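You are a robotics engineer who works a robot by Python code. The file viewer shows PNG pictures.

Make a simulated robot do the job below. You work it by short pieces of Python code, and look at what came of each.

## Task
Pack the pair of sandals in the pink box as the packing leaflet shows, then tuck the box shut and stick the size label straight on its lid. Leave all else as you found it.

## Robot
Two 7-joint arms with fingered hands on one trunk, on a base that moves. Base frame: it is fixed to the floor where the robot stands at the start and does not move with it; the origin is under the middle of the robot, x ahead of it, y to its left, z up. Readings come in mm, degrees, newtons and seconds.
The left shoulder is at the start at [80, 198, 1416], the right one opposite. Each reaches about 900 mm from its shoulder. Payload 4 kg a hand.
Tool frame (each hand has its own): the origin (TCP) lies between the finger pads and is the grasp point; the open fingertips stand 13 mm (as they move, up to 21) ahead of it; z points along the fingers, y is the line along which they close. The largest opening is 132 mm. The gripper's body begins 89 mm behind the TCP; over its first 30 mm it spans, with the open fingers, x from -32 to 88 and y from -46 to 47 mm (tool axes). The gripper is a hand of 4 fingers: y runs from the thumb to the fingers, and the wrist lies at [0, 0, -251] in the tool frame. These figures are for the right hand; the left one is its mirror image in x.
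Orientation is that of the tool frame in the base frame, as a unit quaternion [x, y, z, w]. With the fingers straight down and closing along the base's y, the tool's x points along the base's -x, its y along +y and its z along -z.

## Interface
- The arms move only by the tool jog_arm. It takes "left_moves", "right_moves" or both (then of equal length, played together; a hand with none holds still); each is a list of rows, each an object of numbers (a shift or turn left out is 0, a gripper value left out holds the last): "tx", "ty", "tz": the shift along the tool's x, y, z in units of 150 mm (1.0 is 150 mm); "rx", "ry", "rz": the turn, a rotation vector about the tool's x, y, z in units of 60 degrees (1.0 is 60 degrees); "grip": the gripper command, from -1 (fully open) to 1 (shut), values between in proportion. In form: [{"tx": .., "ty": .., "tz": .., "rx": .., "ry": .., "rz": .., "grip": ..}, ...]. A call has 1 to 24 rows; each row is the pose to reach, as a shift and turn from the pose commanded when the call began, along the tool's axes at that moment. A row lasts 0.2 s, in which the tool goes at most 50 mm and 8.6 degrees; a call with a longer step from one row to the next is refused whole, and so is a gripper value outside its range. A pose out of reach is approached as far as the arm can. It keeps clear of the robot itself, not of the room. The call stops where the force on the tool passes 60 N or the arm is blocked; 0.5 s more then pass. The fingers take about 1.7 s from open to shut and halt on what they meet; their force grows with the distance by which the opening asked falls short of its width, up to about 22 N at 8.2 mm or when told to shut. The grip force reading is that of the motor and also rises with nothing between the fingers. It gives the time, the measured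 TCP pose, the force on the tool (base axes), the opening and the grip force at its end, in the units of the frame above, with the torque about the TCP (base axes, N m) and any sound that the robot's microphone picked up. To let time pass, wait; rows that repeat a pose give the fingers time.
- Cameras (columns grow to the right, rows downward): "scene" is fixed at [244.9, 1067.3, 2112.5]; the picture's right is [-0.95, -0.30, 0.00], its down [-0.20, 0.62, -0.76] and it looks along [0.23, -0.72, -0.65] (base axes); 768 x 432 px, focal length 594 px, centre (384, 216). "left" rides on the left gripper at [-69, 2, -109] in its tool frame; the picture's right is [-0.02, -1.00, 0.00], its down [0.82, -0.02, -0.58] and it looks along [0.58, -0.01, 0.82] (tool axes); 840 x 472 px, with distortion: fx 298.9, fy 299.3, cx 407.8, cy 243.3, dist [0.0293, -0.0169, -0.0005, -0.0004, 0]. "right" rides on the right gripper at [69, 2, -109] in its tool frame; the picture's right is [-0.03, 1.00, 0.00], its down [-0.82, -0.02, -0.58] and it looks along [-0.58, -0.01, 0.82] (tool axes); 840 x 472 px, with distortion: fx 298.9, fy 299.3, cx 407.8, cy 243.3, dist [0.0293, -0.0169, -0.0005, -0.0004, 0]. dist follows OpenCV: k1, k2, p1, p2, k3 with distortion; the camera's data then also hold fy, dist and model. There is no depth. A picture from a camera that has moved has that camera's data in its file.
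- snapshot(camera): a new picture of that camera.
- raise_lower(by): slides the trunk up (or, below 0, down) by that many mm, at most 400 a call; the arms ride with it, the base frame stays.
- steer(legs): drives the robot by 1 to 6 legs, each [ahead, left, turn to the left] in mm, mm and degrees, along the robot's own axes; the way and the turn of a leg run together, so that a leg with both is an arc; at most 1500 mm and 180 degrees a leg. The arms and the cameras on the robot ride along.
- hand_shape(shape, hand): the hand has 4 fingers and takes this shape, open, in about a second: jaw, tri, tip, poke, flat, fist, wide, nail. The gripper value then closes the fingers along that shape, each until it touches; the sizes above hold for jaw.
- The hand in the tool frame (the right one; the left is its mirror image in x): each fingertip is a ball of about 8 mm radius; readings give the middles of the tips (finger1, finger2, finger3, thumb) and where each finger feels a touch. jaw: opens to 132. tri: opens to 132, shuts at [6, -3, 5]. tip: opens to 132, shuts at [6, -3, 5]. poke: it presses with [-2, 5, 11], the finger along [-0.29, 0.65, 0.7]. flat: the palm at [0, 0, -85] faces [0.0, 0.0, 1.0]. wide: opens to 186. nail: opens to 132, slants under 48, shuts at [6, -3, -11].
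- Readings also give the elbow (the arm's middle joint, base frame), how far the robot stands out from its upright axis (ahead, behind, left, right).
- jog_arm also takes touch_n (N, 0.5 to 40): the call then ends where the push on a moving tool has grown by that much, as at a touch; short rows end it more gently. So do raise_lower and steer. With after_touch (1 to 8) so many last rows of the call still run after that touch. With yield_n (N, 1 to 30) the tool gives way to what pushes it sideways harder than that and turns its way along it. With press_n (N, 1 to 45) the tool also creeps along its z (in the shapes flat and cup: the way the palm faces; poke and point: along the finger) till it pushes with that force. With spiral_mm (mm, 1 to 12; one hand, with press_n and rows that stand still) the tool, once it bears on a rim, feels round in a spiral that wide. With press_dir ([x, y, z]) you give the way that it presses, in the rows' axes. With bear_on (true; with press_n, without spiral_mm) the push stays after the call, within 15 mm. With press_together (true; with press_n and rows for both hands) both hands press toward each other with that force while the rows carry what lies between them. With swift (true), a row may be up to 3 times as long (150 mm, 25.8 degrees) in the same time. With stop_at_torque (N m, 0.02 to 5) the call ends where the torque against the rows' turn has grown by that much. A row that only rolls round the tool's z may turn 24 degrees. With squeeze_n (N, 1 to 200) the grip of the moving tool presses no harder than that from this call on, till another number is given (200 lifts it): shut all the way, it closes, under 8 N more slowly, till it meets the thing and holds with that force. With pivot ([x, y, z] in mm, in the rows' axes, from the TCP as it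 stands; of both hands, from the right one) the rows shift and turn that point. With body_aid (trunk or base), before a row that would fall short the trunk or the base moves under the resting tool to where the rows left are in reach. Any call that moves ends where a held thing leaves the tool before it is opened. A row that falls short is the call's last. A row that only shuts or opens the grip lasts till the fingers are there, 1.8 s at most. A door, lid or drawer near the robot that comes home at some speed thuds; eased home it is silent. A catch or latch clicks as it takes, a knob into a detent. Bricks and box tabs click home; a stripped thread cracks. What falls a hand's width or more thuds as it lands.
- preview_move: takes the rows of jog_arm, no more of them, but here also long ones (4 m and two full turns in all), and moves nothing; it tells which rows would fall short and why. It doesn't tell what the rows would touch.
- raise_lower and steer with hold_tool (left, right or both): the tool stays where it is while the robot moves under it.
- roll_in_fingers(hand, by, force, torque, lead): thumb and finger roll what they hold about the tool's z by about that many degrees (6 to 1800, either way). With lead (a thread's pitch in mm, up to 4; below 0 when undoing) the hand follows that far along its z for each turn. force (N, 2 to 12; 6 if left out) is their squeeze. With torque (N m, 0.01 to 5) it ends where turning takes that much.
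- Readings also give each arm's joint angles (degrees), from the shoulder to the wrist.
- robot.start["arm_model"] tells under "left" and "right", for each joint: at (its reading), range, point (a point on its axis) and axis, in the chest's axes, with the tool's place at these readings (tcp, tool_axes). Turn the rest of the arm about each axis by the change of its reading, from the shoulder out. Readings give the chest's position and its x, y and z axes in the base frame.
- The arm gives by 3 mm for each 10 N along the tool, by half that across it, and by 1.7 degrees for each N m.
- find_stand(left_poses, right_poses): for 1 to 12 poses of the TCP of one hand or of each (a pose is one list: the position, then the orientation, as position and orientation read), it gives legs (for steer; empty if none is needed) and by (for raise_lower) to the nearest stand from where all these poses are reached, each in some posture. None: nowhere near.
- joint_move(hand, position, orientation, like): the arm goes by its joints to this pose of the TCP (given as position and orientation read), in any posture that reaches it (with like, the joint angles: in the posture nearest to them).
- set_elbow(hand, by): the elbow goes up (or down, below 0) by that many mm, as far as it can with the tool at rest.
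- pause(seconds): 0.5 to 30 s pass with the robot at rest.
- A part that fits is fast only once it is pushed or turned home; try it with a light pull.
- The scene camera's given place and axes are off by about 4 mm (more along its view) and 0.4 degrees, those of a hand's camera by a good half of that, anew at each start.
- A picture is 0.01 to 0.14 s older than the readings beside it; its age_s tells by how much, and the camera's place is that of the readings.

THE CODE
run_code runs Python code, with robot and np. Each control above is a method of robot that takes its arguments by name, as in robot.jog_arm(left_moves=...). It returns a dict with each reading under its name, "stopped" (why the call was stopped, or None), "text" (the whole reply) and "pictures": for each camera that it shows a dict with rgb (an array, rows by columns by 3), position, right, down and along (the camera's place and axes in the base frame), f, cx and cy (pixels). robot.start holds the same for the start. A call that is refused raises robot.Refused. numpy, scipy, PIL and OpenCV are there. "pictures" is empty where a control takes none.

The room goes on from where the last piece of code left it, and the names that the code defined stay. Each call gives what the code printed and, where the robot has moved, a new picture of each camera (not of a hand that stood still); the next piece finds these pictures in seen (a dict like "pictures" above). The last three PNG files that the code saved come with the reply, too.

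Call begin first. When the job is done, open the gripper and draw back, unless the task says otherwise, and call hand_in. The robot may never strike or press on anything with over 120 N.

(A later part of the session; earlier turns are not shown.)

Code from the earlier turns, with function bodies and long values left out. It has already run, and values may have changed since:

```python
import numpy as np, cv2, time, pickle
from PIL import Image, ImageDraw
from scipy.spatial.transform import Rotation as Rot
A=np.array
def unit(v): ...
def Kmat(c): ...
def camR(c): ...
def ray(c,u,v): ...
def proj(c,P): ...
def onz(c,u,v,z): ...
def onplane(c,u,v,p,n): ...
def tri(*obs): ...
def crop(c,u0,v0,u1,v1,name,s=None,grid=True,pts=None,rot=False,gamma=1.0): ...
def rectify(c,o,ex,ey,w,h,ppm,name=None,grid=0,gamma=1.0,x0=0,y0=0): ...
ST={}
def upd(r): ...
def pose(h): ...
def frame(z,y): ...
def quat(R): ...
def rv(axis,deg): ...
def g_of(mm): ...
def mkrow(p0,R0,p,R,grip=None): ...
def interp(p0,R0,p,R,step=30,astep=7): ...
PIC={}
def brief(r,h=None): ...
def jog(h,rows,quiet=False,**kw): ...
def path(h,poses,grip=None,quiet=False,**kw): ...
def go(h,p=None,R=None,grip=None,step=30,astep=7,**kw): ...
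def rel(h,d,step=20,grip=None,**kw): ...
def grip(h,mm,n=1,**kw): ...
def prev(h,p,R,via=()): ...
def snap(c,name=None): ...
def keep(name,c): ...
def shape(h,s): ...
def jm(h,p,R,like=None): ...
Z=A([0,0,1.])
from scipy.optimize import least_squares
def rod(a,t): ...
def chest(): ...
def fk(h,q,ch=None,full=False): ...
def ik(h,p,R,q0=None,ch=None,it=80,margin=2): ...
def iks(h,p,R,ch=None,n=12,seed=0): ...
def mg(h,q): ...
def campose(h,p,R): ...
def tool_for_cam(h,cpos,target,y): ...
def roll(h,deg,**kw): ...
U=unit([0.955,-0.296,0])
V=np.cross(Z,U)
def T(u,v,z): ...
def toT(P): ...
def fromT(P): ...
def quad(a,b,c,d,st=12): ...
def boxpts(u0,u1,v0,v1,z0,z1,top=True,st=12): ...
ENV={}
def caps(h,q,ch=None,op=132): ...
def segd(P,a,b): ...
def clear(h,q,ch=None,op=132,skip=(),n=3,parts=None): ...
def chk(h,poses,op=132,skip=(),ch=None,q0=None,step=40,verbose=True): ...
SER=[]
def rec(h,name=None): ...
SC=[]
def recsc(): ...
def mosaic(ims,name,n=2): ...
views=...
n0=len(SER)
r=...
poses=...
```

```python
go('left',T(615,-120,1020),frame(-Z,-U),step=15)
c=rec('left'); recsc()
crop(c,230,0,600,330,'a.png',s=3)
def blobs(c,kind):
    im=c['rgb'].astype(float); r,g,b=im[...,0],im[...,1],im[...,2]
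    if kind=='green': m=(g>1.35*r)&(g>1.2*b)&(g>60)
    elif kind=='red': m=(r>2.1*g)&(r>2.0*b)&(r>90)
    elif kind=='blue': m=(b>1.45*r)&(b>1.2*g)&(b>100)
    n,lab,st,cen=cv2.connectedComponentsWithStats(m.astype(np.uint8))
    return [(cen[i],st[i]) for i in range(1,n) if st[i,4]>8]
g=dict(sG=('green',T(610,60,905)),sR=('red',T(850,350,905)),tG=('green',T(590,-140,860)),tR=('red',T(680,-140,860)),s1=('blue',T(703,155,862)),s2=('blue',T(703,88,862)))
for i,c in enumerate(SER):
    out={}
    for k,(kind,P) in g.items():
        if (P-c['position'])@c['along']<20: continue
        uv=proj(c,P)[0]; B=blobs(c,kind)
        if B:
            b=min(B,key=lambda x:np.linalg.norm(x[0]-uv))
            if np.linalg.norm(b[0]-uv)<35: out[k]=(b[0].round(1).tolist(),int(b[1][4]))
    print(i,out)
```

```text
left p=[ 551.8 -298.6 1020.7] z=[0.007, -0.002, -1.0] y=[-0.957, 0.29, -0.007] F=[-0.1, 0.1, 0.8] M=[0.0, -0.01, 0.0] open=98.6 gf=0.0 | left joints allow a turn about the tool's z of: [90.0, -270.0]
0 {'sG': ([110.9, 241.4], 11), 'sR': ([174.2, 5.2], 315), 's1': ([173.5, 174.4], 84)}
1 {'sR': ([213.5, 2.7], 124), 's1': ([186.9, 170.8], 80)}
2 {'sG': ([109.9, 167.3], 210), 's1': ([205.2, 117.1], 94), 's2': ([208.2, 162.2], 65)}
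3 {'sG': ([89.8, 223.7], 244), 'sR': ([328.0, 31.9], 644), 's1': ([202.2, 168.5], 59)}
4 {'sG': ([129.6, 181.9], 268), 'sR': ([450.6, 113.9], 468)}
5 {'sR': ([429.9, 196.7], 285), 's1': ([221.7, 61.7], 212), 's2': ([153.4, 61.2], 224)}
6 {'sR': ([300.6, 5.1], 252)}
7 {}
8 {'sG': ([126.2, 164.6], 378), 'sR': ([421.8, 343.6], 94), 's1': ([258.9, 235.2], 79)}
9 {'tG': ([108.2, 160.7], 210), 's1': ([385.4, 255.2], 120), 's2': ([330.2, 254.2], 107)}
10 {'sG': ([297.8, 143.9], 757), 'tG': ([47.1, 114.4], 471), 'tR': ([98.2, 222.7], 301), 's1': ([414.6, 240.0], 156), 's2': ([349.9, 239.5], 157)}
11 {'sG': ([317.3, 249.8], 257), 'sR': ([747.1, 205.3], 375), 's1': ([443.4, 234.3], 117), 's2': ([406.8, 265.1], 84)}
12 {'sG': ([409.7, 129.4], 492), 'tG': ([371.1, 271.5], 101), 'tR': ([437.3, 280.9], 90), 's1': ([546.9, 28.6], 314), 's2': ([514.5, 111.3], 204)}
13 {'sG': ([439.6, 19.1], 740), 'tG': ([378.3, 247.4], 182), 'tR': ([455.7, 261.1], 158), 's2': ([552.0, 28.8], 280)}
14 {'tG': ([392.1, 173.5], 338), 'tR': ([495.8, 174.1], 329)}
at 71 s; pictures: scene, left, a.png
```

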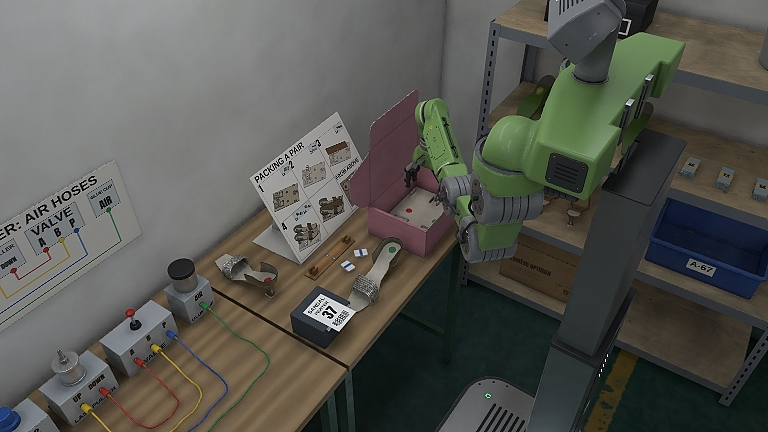

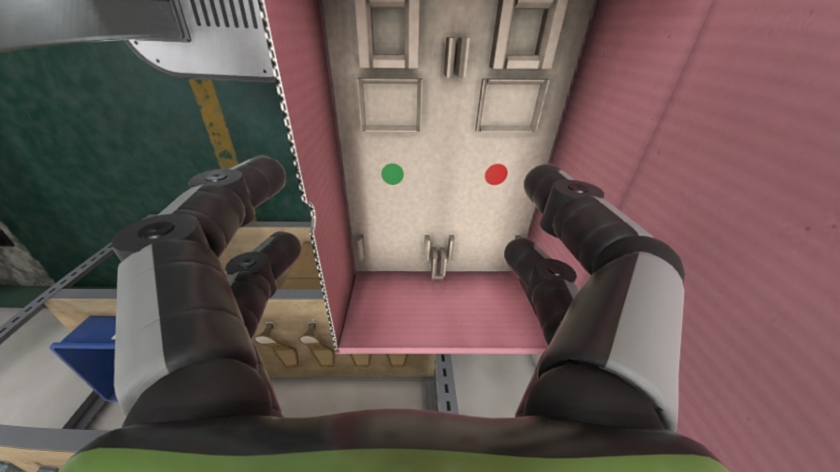

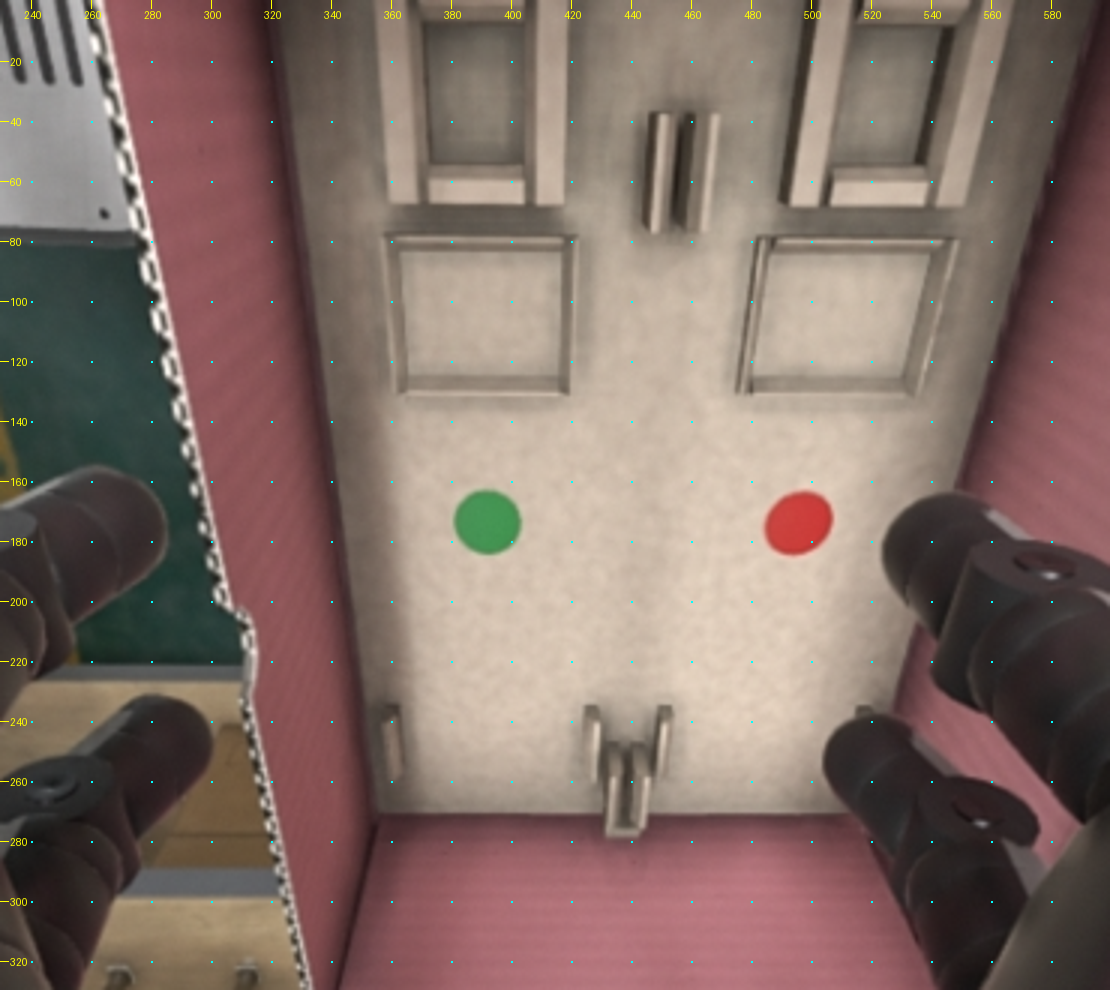

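```python
for i,c in enumerate(SER): PIC['S%d'%i]=c
OBS={}
def addblob(name,kind,P,pics):
    for k in pics:
        c=PIC[k]; uv=proj(c,P)[0]; B=blobs(c,kind)
        b=min(B,key=lambda x:np.linalg.norm(x[0]-uv)); OBS.setdefault(name,{})[k]=b[0]
addblob('sG','green',g['sG'][1],['S2','S3','S4','S8','S10','S11','S12','S13','l2'])
addblob('sR','red',g['sR'][1],['S3','S4','S5','l3','l5'])
addblob('tG','green',g['tG'][1],['S9','S10','S12','S13','S14'])
addblob('tR','red',g['tR'][1],['S10','S12','S13','S14','l4'])
def corner(k,u,v,w=4):
    gr=cv2.cvtColor(PIC[k]['rgb'],cv2.COLOR_RGB2GRAY).astype(np.float32)
    p=cv2.cornerSubPix(gr,A([[[u,v]]],np.float32),(w,w),(-1,-1),(3,40,1e-3))[0,0]; return p.astype(float)
def addc(name,d,w=4):
    for k,(u,v) in d.items():
        p=corner(k,u,v,w)
        if np.linalg.norm(p-A([u,v]))>3: print('moved',name,k,p,u,v); p=A([u,v],float)
        OBS.setdefault(name,{})[k]=p
addc('labFR',dict(l2=(421,87),S8=(366,84),S9=(609,79),S10=(716,48)))
addc('labFL',dict(l2=(519,85),S8=(466,74),S9=(753,65),S10=(831,51)))
addc('labBR',dict(l2=(421,206),S8=(383,223),S10=(653,228),S11=(577,82),S7=(237,13)))
addc('labBL',dict(l2=(494,205),S8=(466,219),S9=(695,245),S10=(753,228),S7=(336,69)))
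addc('foot',dict(l5=(474,166),S0=(414,128),S1=(409,126),S2=(438,133),S3=(457,204),S4=(487,279),S5=(331,322),S6=(138,93),S7=(142,202),S8=(351,399)))
def addscrew(name,d):
    for k,(u,v) in d.items():
        im=PIC[k]['rgb'].astype(float); u=int(u);v=int(v)
        s=im[v-7:v+8,u-7:u+8]; w=np.clip(s[...,2]/(s[...,0]+1)-0.75,0,0.15); yy,xx=np.mgrid[-7:8,-7:8]
        OBS.setdefault(name,{})[k]=A([u+(w*xx).sum()/w.sum(),v+(w*yy).sum()/w.sum()])
addscrew('scr1',dict(l3=(420,32),l5=(275,199),S2=(250,132),S4=(301,201),S5=(232,124),S9=(388,296),S10=(411,285),S11=(475,263),S12=(604,49)))
addscrew('scr2',dict(l3=(429,61),l5=(295,200),S2=(267,138),S4=(317,213),S5=(236,147),S9=(389,312),S10=(411,302),S11=(489,275),S12=(630,54)))
for n,d in OBS.items():
    P,e=tri(*[(PIC[k],*uv) for k,uv in d.items()]); print(n,toT(P),dict(zip(d,e.round(1).tolist())))
```

```text
sG [613.6  62.5 905.8] {'S2': 0.8, 'S3': 1.5, 'S4': 0.4, 'S8': 0.4, 'S10': 1.9, 'S11': 0.5, 'S12': 0.5, 'S13': 1.1, 'l2': 0.2}
sR [829.4 357.8 906.4] {'S3': 1.6, 'S4': 0.6, 'S5': 2.0, 'l3': 1.2, 'l5': 0.8}
tG [ 602.2 -165.7  855.9] {'S9': 2.3, 'S10': 0.2, 'S12': 0.3, 'S13': 1.1, 'S14': 1.5}
tR [ 703.3 -165.2  854. ] {'S10': 1.6, 'S12': 0.7, 'S13': 0.3, 'S14': 1.5, 'l4': 1.9}
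labFR [551.5 317.9 922.6] {'l2': 0.5, 'S8': 0.8, 'S9': 1.3, 'S10': 0.3}
labFL [547.9 394.2 923. ] {'l2': 0.3, 'S8': 0.7, 'S9': 1.1, 'S10': 0.3}
labBR [665.9 323.7 922.1] {'l2': 0.8, 'S8': 0.7, 'S10': 0.3, 'S11': 1.1, 'S7': 0.7}
labBL [662.2 399.7 922.6] {'l2': 0.6, 'S8': 0.3, 'S9': 1.1, 'S10': 0.2, 'S7': 0.7}
foot [1023.8  232.9  849.7] {'l5': 1.1, 'S0': 2.1, 'S1': 2.2, 'S2': 0.9, 'S3': 0.5, 'S4': 0.9, 'S5': 2.0, 'S6': 2.1, 'S7': 1.0, 'S8': 1.9}
scr1 [768.  146.9 854.2] {'l3': 1.7, 'l5': 1.4, 'S2': 1.6, 'S4': 0.8, 'S5': 1.6, 'S9': 1.4, 'S10': 1.1, 'S11': 0.6, 'S12': 1.6}
scr2 [792.2 147.5 854.3] {'l3': 1.6, 'l5': 1.4, 'S2': 1.5, 'S4': 0.7, 'S5': 1.4, 'S9': 1.5, 'S10': 1.1, 'S11': 0.6, 'S12': 1.6}
at 71 s; pictures: none, as the robot has not moved
```

```python
CORR={'left':np.zeros(6),'right':np.zeros(6),'scene':np.zeros(6)}
def cfix(c,x):
    R=camR(c); Rn=R@Rot.from_rotvec(np.radians(x[3:6])).as_matrix()
    d=dict(c); d['position']=A(c['position'])+R@x[:3]; d['right'],d['down'],d['along']=Rn.T; return d
def camof(k):
    c=PIC[k]
    if 'hand' in c: return c['hand']
    if c['rgb'].shape[1]==768: return 'scene'
    return 'left' if k[0]=='l' else 'right'
def BA(cams=('left',),sp=0.5,sa=0.1,spx=0.4):
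    names=[n for n in OBS if len([k for k in OBS[n] if camof(k) in cams])>=2]
    ks=sorted({k for n in names for k in OBS[n] if camof(k) in cams})
    X0=np.concatenate([tri(*[(PIC[k],*uv) for k,uv in OBS[n].items() if camof(k) in cams])[0] for n in names])
    nc=6*len(cams)
    def res(x):
        P=x[nc:nc+len(X0)].reshape(-1,3); D=x[nc+len(X0):].reshape(-1,6); out=[]
        for j,k in enumerate(ks):
            ci=cams.index(camof(k)); c=cfix(PIC[k],x[6*ci:6*ci+6]+D[j])
            idx=[i for i,n in enumerate(names) if k in OBS[n]]
            out.append(((proj(c,P[idx])-A([OBS[names[i]][k] for i in idx]))/spx).ravel())
        out.append((D/A([sp]*3+[sa]*3)).ravel())
        for ci,cn in enumerate(cams): out.append(x[6*ci:6*ci+6]/(A([2.5]*3+[.3]*3)*(2 if cn=='scene' else 1)))
        return np.concatenate(out)
    s=least_squares(res,np.r_[np.zeros(nc),X0,np.zeros(6*len(ks))],loss='soft_l1')
    cov=np.linalg.inv(s.jac.T@s.jac)
    for ci,cn in enumerate(cams):
        CORR[cn]=s.x[6*ci:6*ci+6]; print(cn,np.round(CORR[cn],2).tolist(),np.round(np.sqrt(np.diag(cov))[6*ci:6*ci+6],2).tolist())
    print('cost',s.cost,len(s.fun)); D=s.x[nc+len(X0):].reshape(-1,6); print('per-pic rms',np.round(np.sqrt((D**2).mean(0)),2).tolist())
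    return dict(zip(names,s.x[nc:nc+len(X0)].reshape(-1,3)))
PT=BA()
def C(k): 
    return cfix(PIC[k],CORR[camof(k)]) if isinstance(k,str) else cfix(k,CORR[k.get('hand','scene')])
for n,d in OBS.items():
    P,e=tri(*[(C(k),*uv) for k,uv in d.items()]); print(n,toT(PT[n]),toT(P),e)
```

```text
left [2.1, 1.73, -1.15, -0.03, -0.06, -0.21] [0.49, 0.81, 0.83, 0.11, 0.08, 0.07]
cost 22.138575015290037 260
per-pic rms [0.22, 0.33, 0.29, 0.07, 0.06, 0.04]
sG [615.7  62.3 907.7] [615.5  62.2 907.7] [1.2 0.4 0.4 0.8 0.6 0.6 0.3 0.8 0.5]
sR [830.4 358.6 908.3] [830.4 358.5 908.8] [0.4 0.1 1.  0.6 0.4]
tG [ 604.9 -167.4  855.9] [ 604.3 -167.4  856.1] [1.7 0.4 0.3 1.1 1.1]
tR [ 705.  -165.1  855.7] [ 705.3 -165.6  855.4] [0.9 0.7 0.5 1.2 1.3]
labFR [553.1 319.4 924.3] [552.4 319.5 924. ] [0.5 1.2 1.3 0.3]
labFL [549.3 395.6 924.3] [548.6 395.8 924.1] [0.2 1.1 1.1 0.3]
labBR [666.9 324.9 924.6] [666.9 325.  923.8] [0.6 0.9 0.8 0.5 0.2]
labBL [663.2 401.1 924.5] [662.6 401.3 924.1] [0.5 1.  1.1 0.3 0.4]
foot [1025.1  233.8  852.2] [1024.8  233.9  852.6] [0.6 1.8 1.3 1.9 0.1 0.6 0.7 1.8 1.  0.6]
scr1 [769.6 148.1 856.8] [769.4 147.8 856.5] [1.3 0.2 1.5 0.3 1.2 1.2 0.9 1.  0.8]
scr2 [793.8 148.8 856.8] [793.6 148.4 856.6] [1.3 0.2 1.6 0.3 1.  1.2 0.9 0.9 0.9]
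at 71 s; pictures: none, as the robot has not moved
```

```python
def top(c,z,u0,u1,v0,v1,ppm=4,name=None,gamma=1.0,marks=(),F=None,st=20):
    """top view: up = +U, left = +V"""
    Uu,Vv,O=(U,V,np.zeros(3)) if F is None else F
    im=rectify(c,O+Uu*u1+Vv*v1+Z*(z-O[2]),-Vv,-Uu,v1-v0,u1-u0,ppm,gamma=gamma)
    I=Image.fromarray(im); D=ImageDraw.Draw(I)
    for v in range(int(np.ceil(v0/st))*st,int(v1),st):
        x=(v1-v)*ppm; D.text((x-8,0),str(v),fill=(255,255,0))
        for u in range(int(np.ceil(u0/st))*st,int(u1),st):
            y=(u1-u)*ppm; D.rectangle([x-1,y-1,x,y],fill=(0,255,255))
    for u in range(int(np.ceil(u0/st))*st,int(u1),st): D.text((0,(u1-u)*ppm-5),str(u),fill=(255,255,0))
    for m in marks:
        pts=[((v1-v)*ppm,(u1-u)*ppm) for u,v in m]
        if len(pts)==1: x,y=pts[0]; D.ellipse([x-3,y-3,x+3,y+3],outline=(255,0,255))
        else: D.line(pts+pts[:1],fill=(255,0,255))
    if name: I.save(name)
    return np.asarray(I)
top(C('S14'),855.5,535,775,-320,0,4,'a.png'); top(C('S13'),855.5,535,775,-320,0,4,'b.png')
crop(PIC['S13'],290,80,630,430,'c.png',s=4)
```

```text
at 71 s; pictures: a.png, b.png, c.png
```

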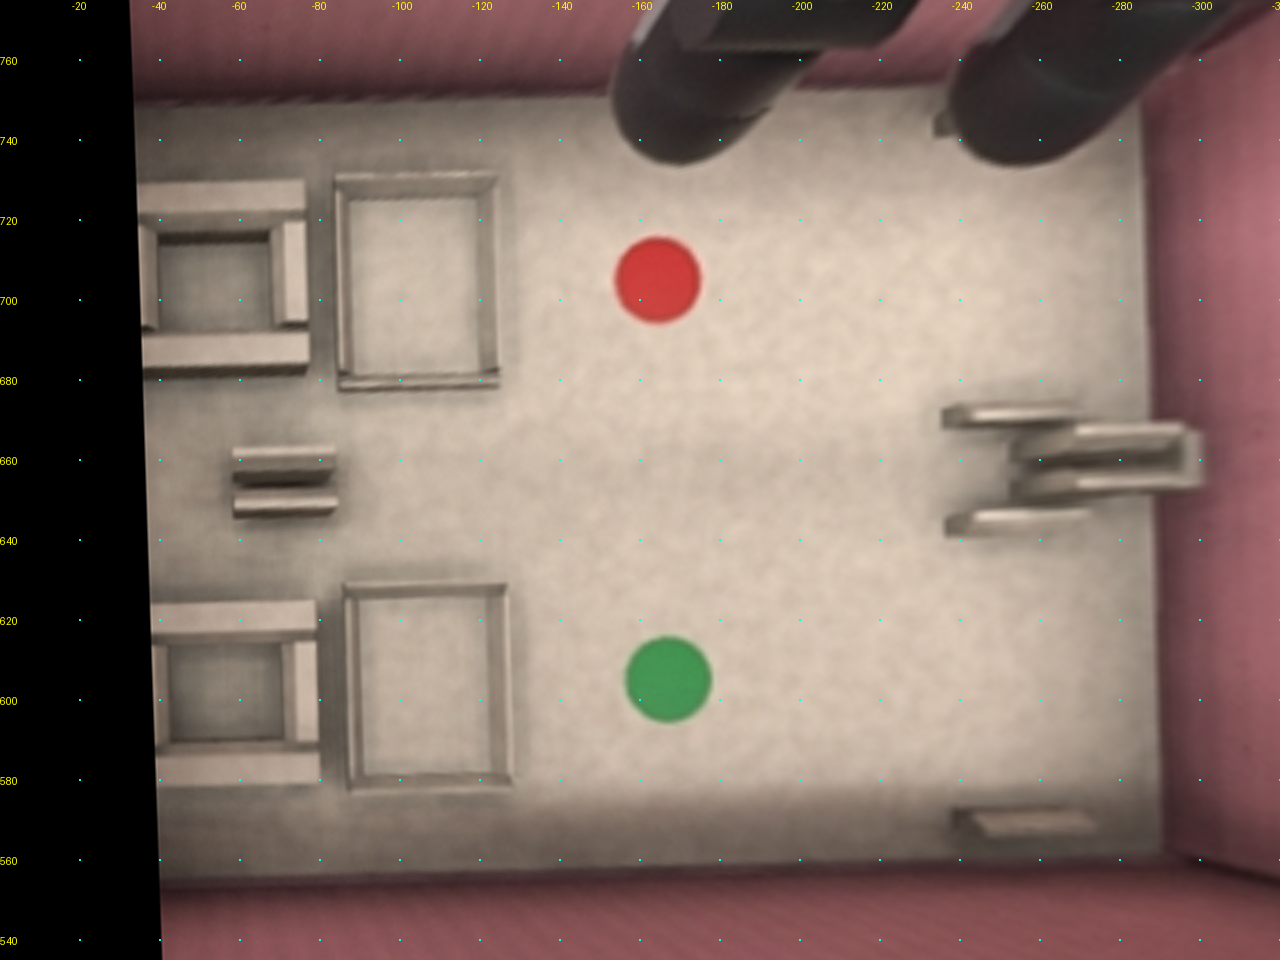

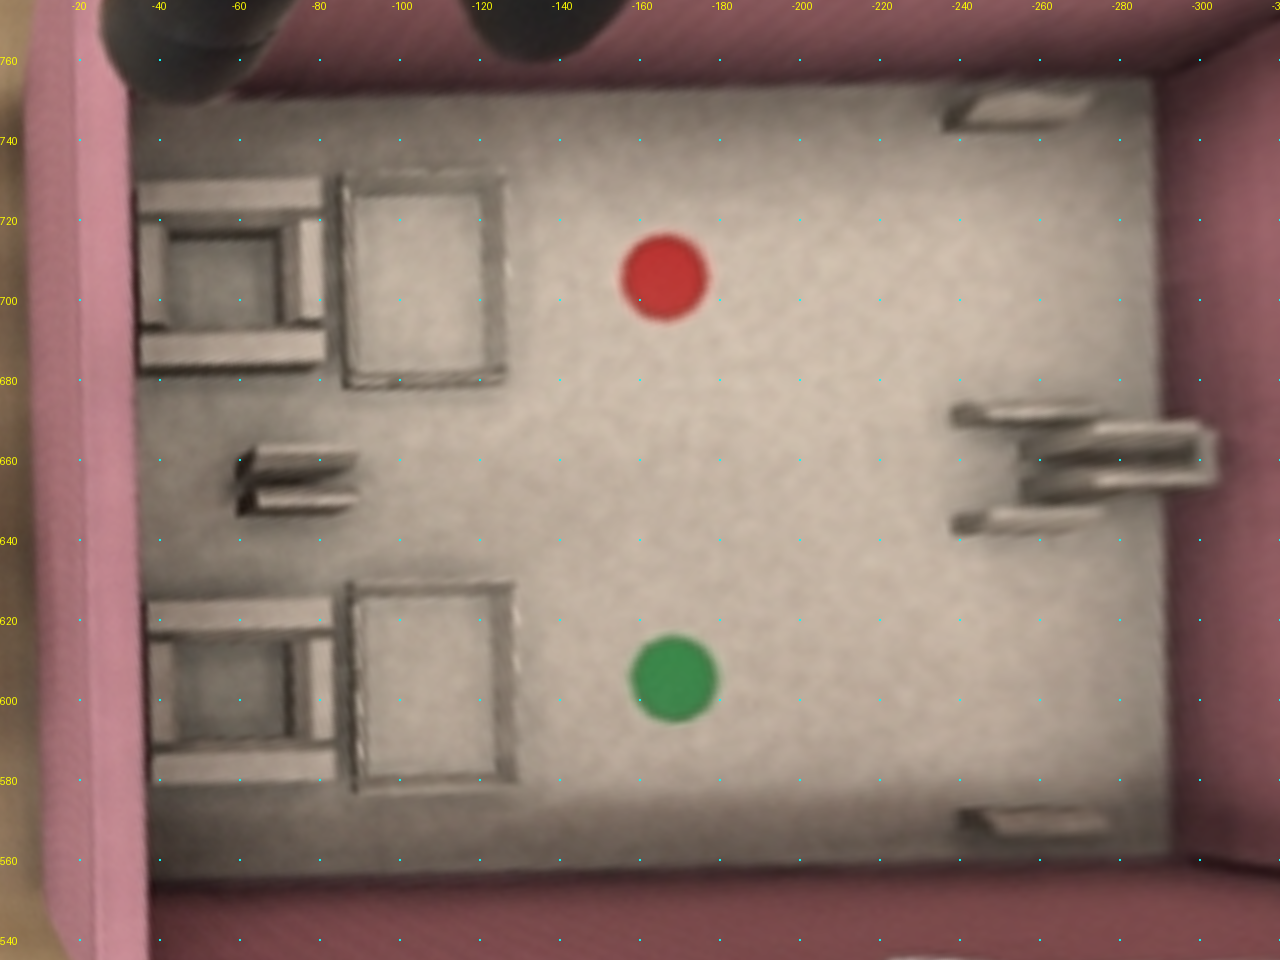

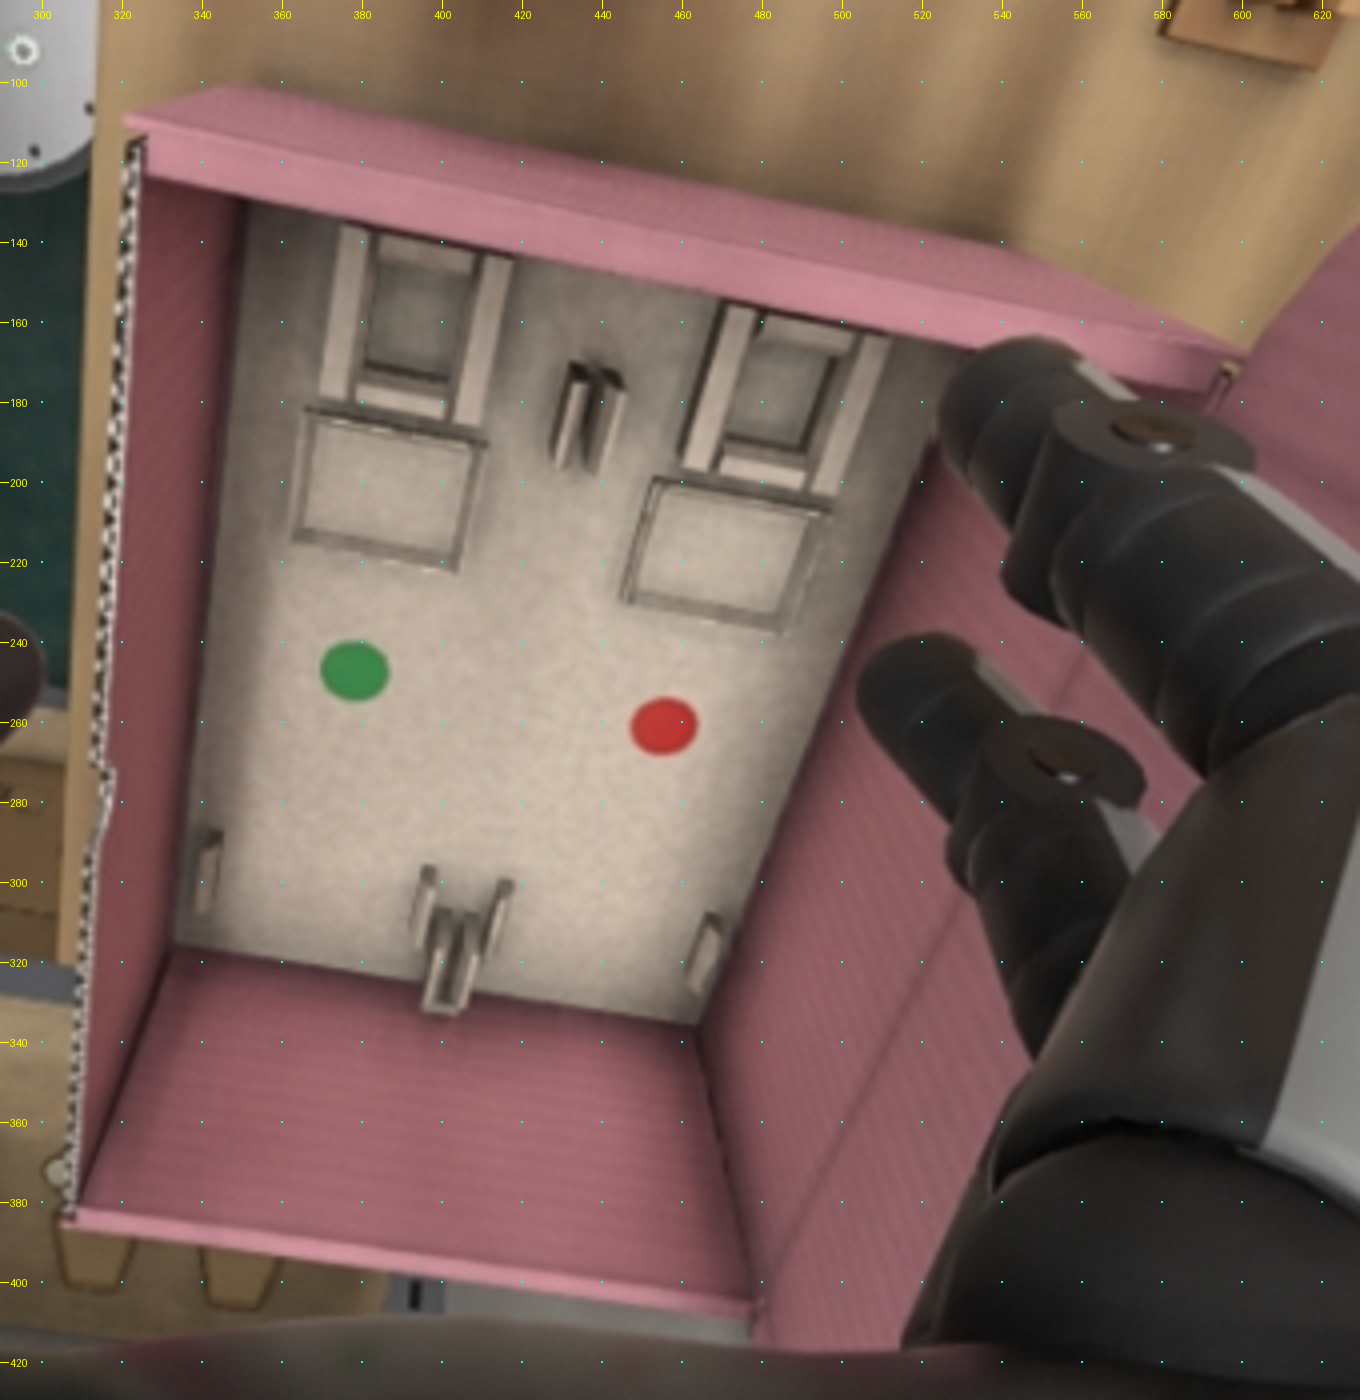

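```python
crop(PIC['S12'],300,150,560,420,'a.png',s=4); crop(PIC['S12'],540,200,840,472,'b.png',s=4); crop(PIC['l4'],0,0,360,360,'c.png',s=3)
```

```text
at 71 s; pictures: a.png, b.png, c.png
```

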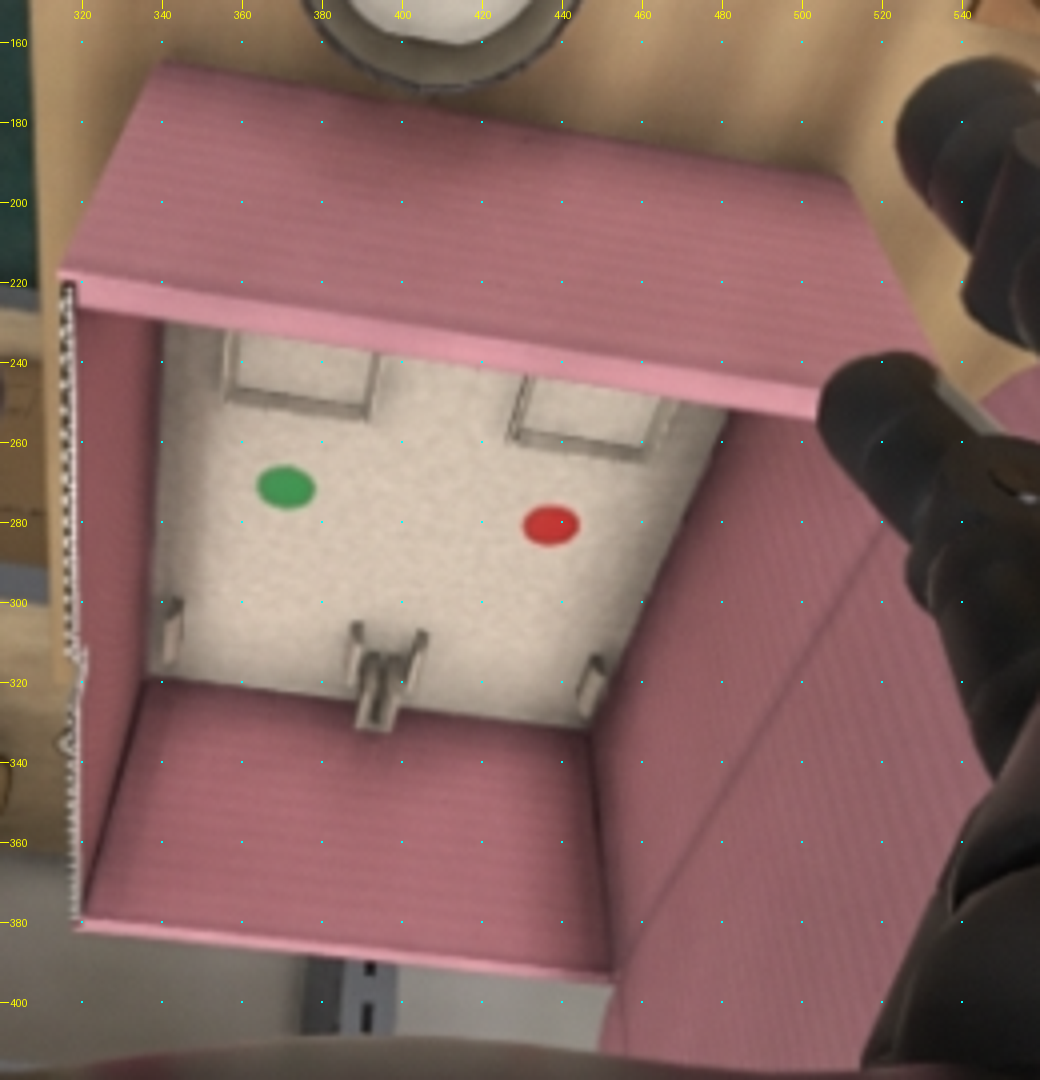

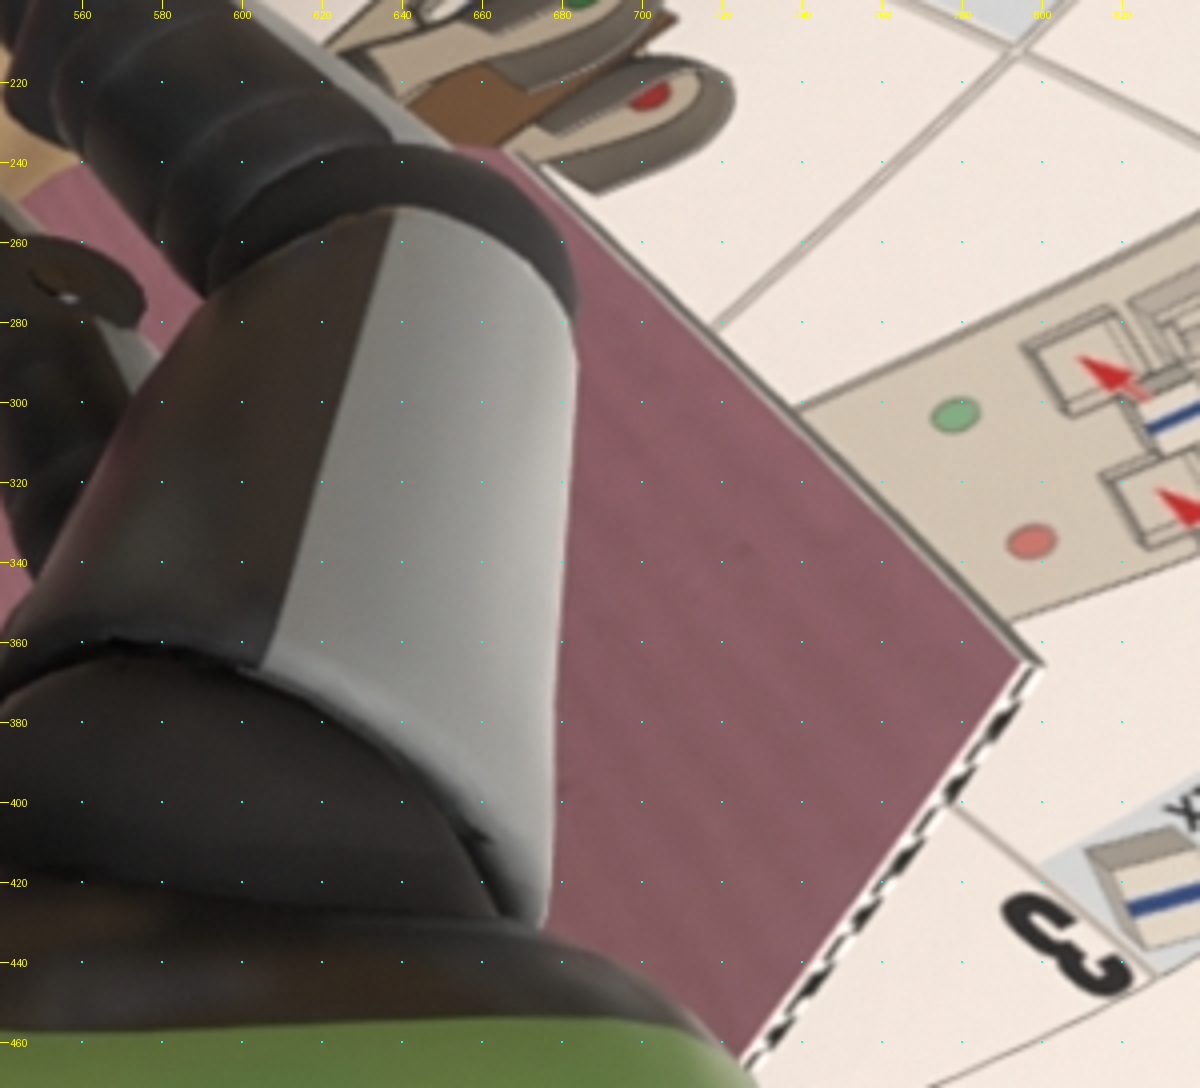

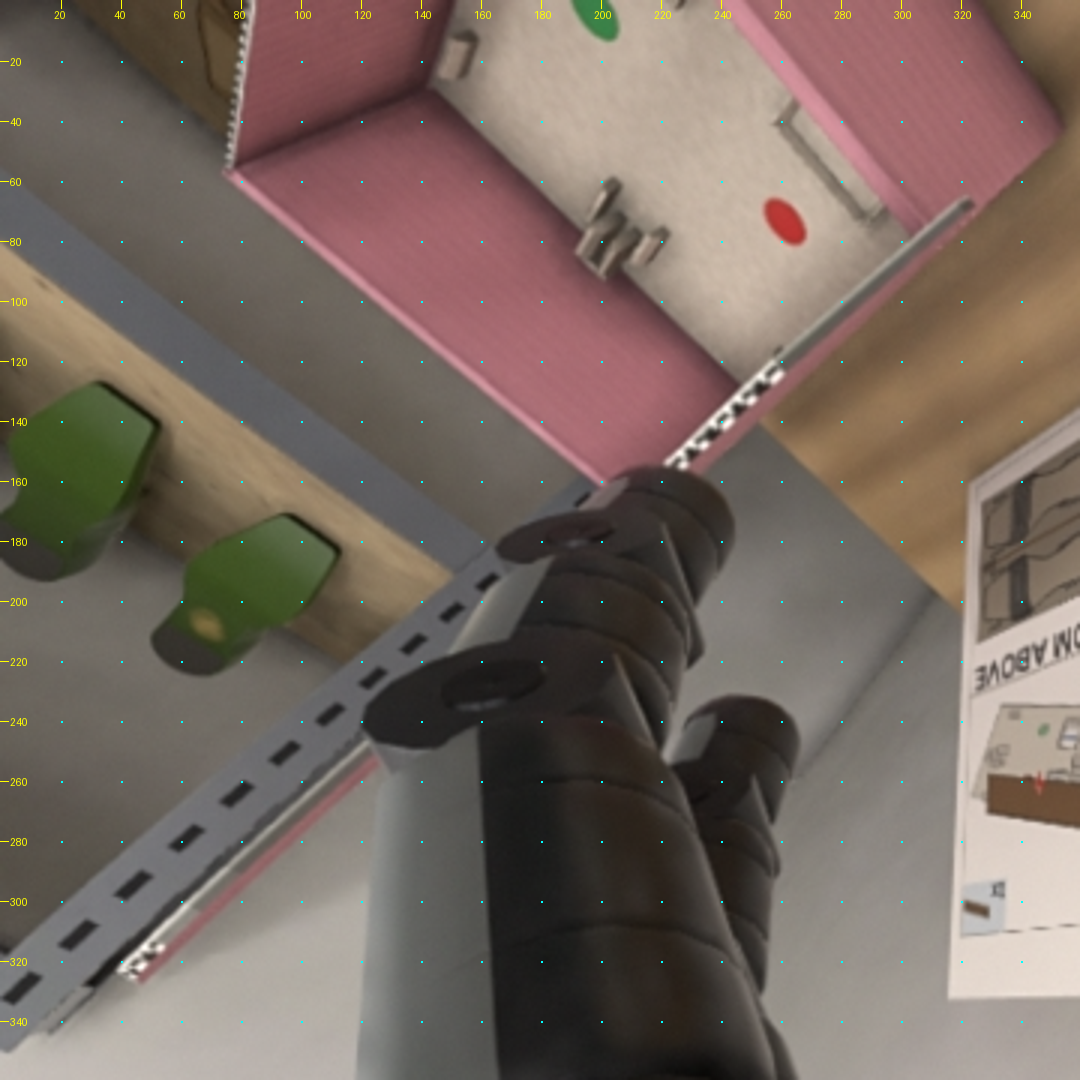

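```python
def tr(**d):
    P,e=tri(*[(C(k),*uv) for k,uv in d.items()]); return P,e
for n,d in dict(FLt=dict(S12=(314,217),S13=(320,109),S9=(102,99)),FRt=dict(S12=(317.5,382),S13=(304,386),l4=(73.5,57),S14=(335,353)),BRt=dict(S12=(453,395),S13=(480,409)),FLb=dict(S12=(340,164.5),S13=(345,101),S10=(214,38)),BLb=dict(S12=(511,193.5),S13=(540,140.5),l4=(354.5,42)),wingtop=dict(S12=(797,364),l4=(259,123)),wingbot=dict(S12=(666,237),l4=(321,66)),notch=dict(S12=(317,313),S13=(313,270),S14=(302,199))).items():
    P,e=tr(**d); print(n,toT(P),e)
```

```text
FLt [547.  -11.6 958.4] [0.5 0.4 0.8]
FRt [ 554.9 -308.2  957.8] [0.7 1.1 1.4 1.8]
BRt [ 759.7 -296.6  960.6] [1.5 1.5]
FLb [545.9 -13.3 847.9] [2.2 2.6 0.4]
BLb [752.6  -6.3 849.8] [1.2 2.5 1.6]
wingtop [ 751.4   79.8 1116.3] [0.4 0.4]
wingbot [ 750.5   80.4 1044.4] [0.7 0.7]
notch [ 552.3 -143.4  959.7] [0.5 1.2 0.9]
at 71 s; pictures: none, as the robot has not moved
```

```python
BU=rv(Z,1.4)@U; BV=np.cross(Z,BU); BO=(PT['tG']+PT['tR'])/2; BO[2]=0
def B(a,b,z): return BO+BU*a+BV*b+Z*z
def toB(P): P=A(P,float)-BO; return np.stack([P@BU,P@BV,P@Z],-1)
FB=(BU,BV,BO)
for x in [(547,-11.6,958),(554.9,-308.2,958),(759.7,-296.6,960),(752.6,-6.3,850),(751.4,79.8,1116),(604,-106.5,855),(704.5,-104,855),(602,-57,855),(703,-54,855),(654.5,-71,855)]: print(x,toB(T(*x)))
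ENV['lid']=np.vstack([quad((759,-295,960),(752,-8,960),(750,-8,1250),(757,-295,1250)),quad((761,-385,975),(750,80,975),(750,80,1120),(761,-385,1120)),quad((761,-385,1120),(750,80,1120),(751,-8,1165),(758,-295,1165))])
ENV['box']=np.vstack([quad((547,-12,850),(555,-305,850),(555,-305,959),(547,-12,959),6),quad((752,-7,850),(759,-298,850),(759,-298,959),(752,-7,959),6)]+[quad((547,v,850),(752,v+5,850),(752,v+5,959),(547,v,959),6) for v in(-12,-20)]+[quad((555,v,850),(759,v+5,850),(759,v+5,959),(555,v,959),6) for v in(-305,-296)])
ENV['table']=quad((515,-330,850),(1100,-330,850),(1090,900,850),(505,900,850),10)
ENV['leaf']=np.vstack([quad((833,226,850),(850,-150,850),(1000,-150,1112),(983,232,1112)),quad((840,155,850),(1015,155,850),(930,155,1010),(930,155,1010)),quad((850,-75,850),(1028,-75,850),(940,-75,1010),(940,-75,1010))])
ims=[top(C(k),860,660,750,50,190,5,st=10) for k in('S10','S12','S5','S9')]
mosaic(ims,'a.png')
ims=[top(C(k),850,660,750,50,190,5,st=10) for k in('S10','S11','S5','l2')]
mosaic(ims,'b.png')
```

```text
(547, -11.6, 958) [-104.2  157.3  958. ]
(554.9, -308.2, 958) [-103.5 -139.5  958. ]
(759.7, -296.6, 960) [ 101.5 -132.9  960. ]
(752.6, -6.3, 850) [101.5 157.5 850. ]
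(751.4, 79.8, 1116) [ 102.4  243.6 1116. ]
(604, -106.5, 855) [-49.5  61.  855. ]
(704.5, -104, 855) [ 51.  61. 855.]
(602, -57, 855) [-50.3 110.5 855. ]
(703, -54, 855) [ 50.8 111.1 855. ]
(654.5, -71, 855) [  1.9  95.2 855. ]
at 71 s; pictures: a.png, b.png
```

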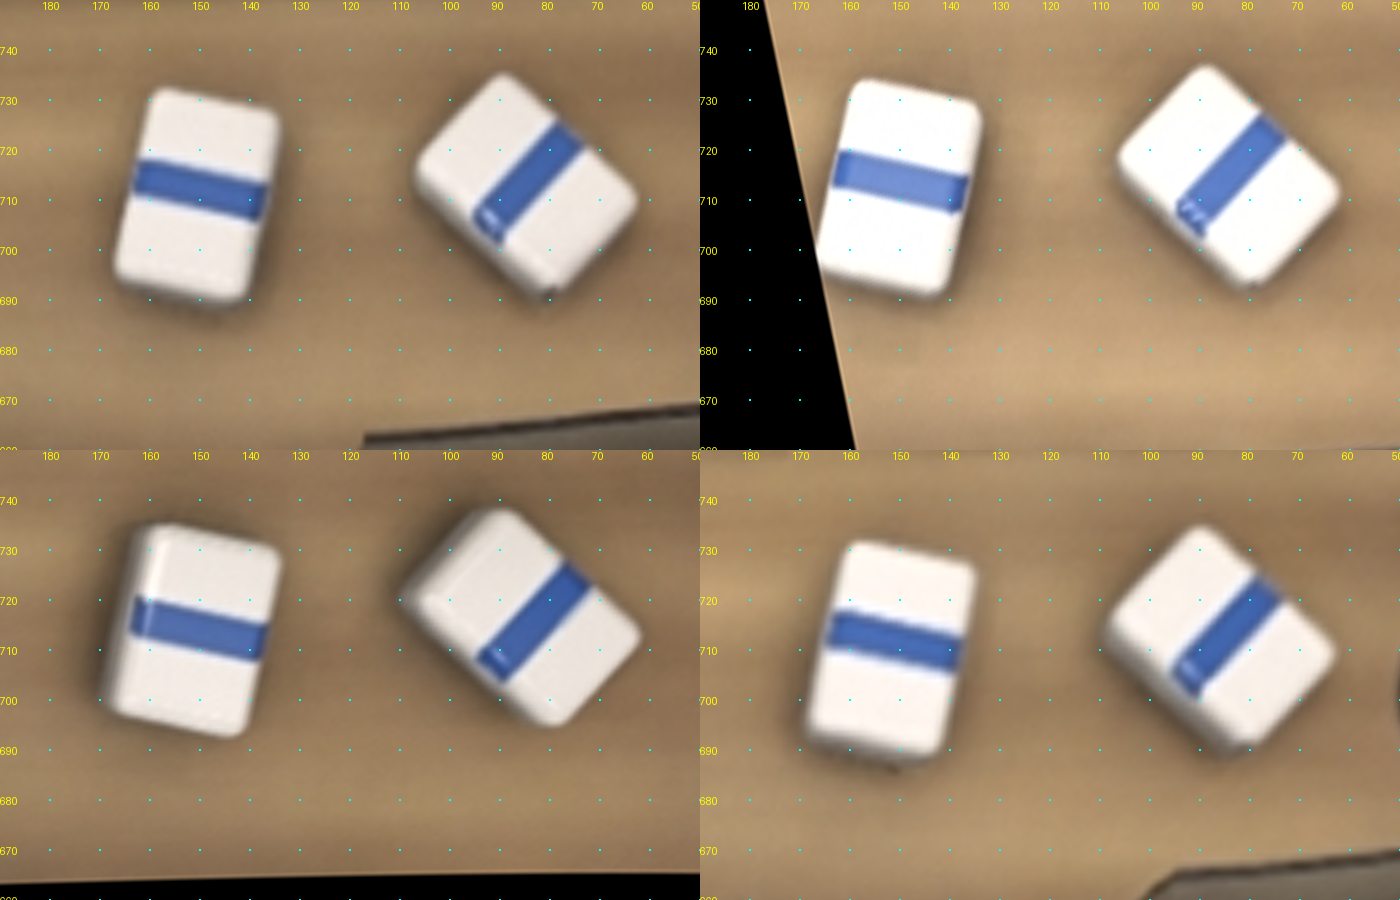

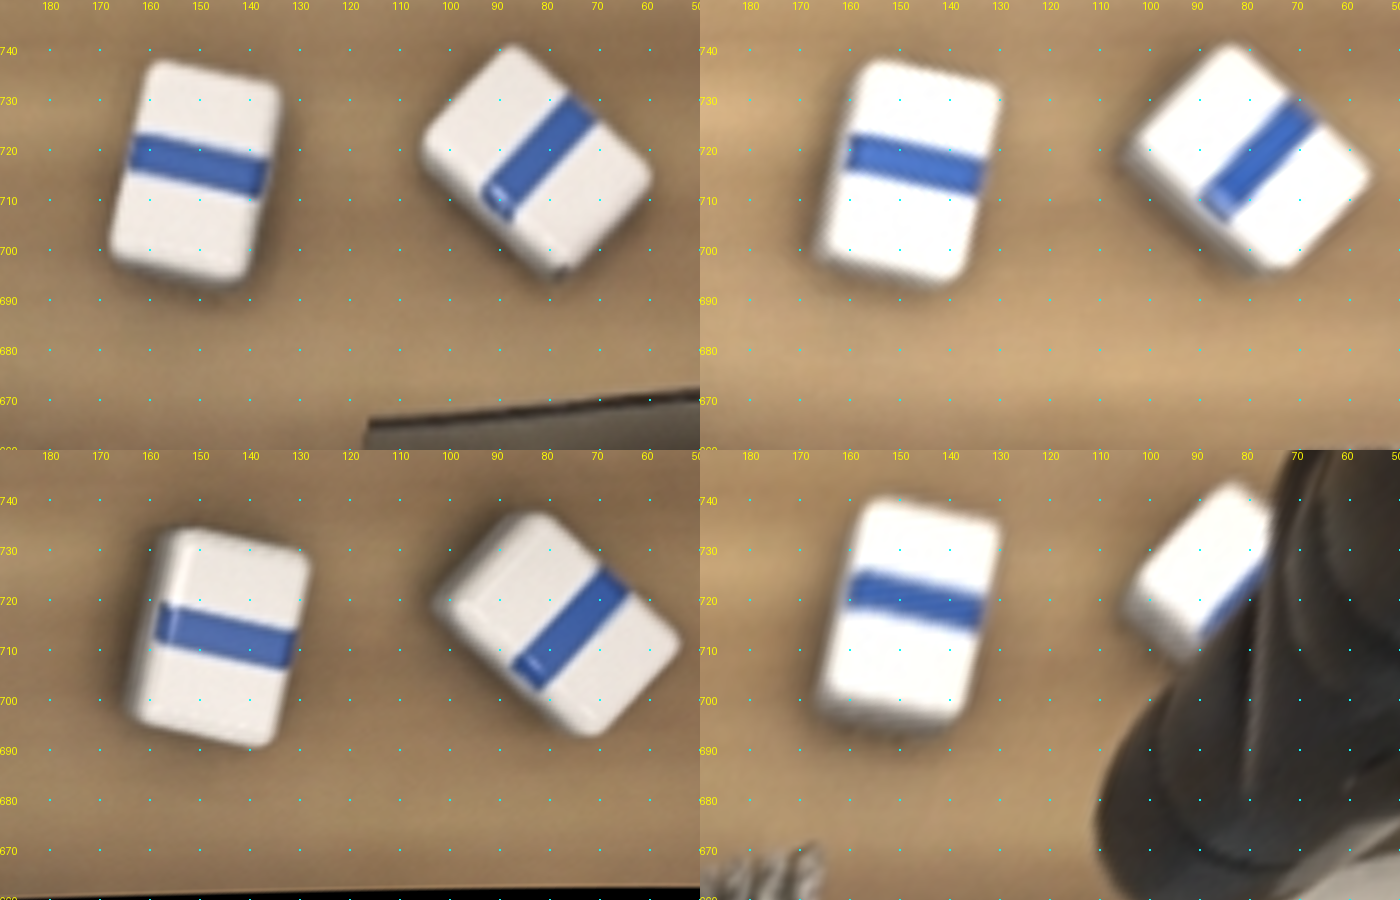

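```python
PIC['sc0']['hand']='scene'
sc=PIC['sc0']
for n,kind in [('sG','green'),('tR','red')]:
    uv=proj(sc,PT[n])[0]; im=sc['rgb'].astype(float)
    u,v=np.round(uv).astype(int); s=im[v-9:v+10,u-9:u+10]; yy,xx=np.mgrid[-9:10,-9:10]
    w=np.clip((s[...,1]-s[...,0]) if kind=='green' else (s[...,0]-1.8*s[...,1]),0,30)
    OBS[n]['sc0']=A([u+(w*xx).sum()/w.sum(),v+(w*yy).sum()/w.sum()]); print(n,uv,OBS[n]['sc0'])
for n,uv in dict(labFR=(356,311.5),labFL=(339.5,331.3),labBR=(320.5,293.5),labBL=(302.5,312.3),foot=(252,241)).items():
    OBS[n]['sc0']=corner('sc0',*uv,2); print(n,proj(sc,PT[n])[0],OBS[n]['sc0'])
OBS['scr1']['sc0']=A([333.6,258.0]); OBS['scr2']['sc0']=A([327.0,254.7]); print(proj(sc,PT['scr1']),proj(sc,PT['scr2']))
PT=BA(('left','scene'))
def overlay(c,h,q,ch,name,box,op=100,s=5):
    cc=C(c); crop(c,*box,name,s=s,grid=False); I=Image.open(name); D=ImageDraw.Draw(I)
    for nm,a,b,r in caps(h,q,ch,op):
        for P in (a,b):
            uv=proj(cc,P)[0]; rr=r*cc['f']/((P-cc['position'])@cc['along'])*s
            x,y=(uv[0]-box[0]+.5)*s,(uv[1]-box[1]+.5)*s; D.ellipse([x-rr,y-rr,x+rr,y+rr],outline=(255,0,0)); D.ellipse([x-2,y-2,x+2,y+2],fill=(255,0,0))
    I.save(name)
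overlay(sc,'left',A(robot.start['left_joint angles']),(A(robot.start['chest position']),A(robot.start['chest axes']).T),'a.png',(385,220,625,400),132)
overlay(PIC['sc6'],'left',PIC['sc6']['qL'],PIC['sc6']['ch'],'b.png',(150,90,410,240))
overlay(SC[5],'left',SC[5]['qL'],SC[5]['ch'],'c.png',(200,120,440,280))
```

```text
sG [387.8 249.2] [391.8 249.3]
tR [404.5 210. ] [408.6 210.2]
labFR [351.7 311.3] [355.5 311.5]
labFL [334.5 331.5] [338.4 331.3]
labBR [316.2 293.7] [320.4 293.3]
labBL [298.4 312.7] [302.4 312.2]
foot [247.1 241.5] [251.7 240.8]
[[329.1 257.5]] [[322.7 254.4]]
left [2.12, 1.71, -1.11, -0.03, -0.06, -0.21] [0.47, 0.79, 0.82, 0.1, 0.07, 0.07]
scene [-0.08, -0.34, -2.09, 0.01, -0.4, -0.22] [3.88, 4.11, 3.87, 0.17, 0.16, 0.21]
cost 24.587028183322595 290
per-pic rms [0.21, 0.33, 0.28, 0.06, 0.06, 0.04]
at 71 s; pictures: a.png, b.png, c.png
```

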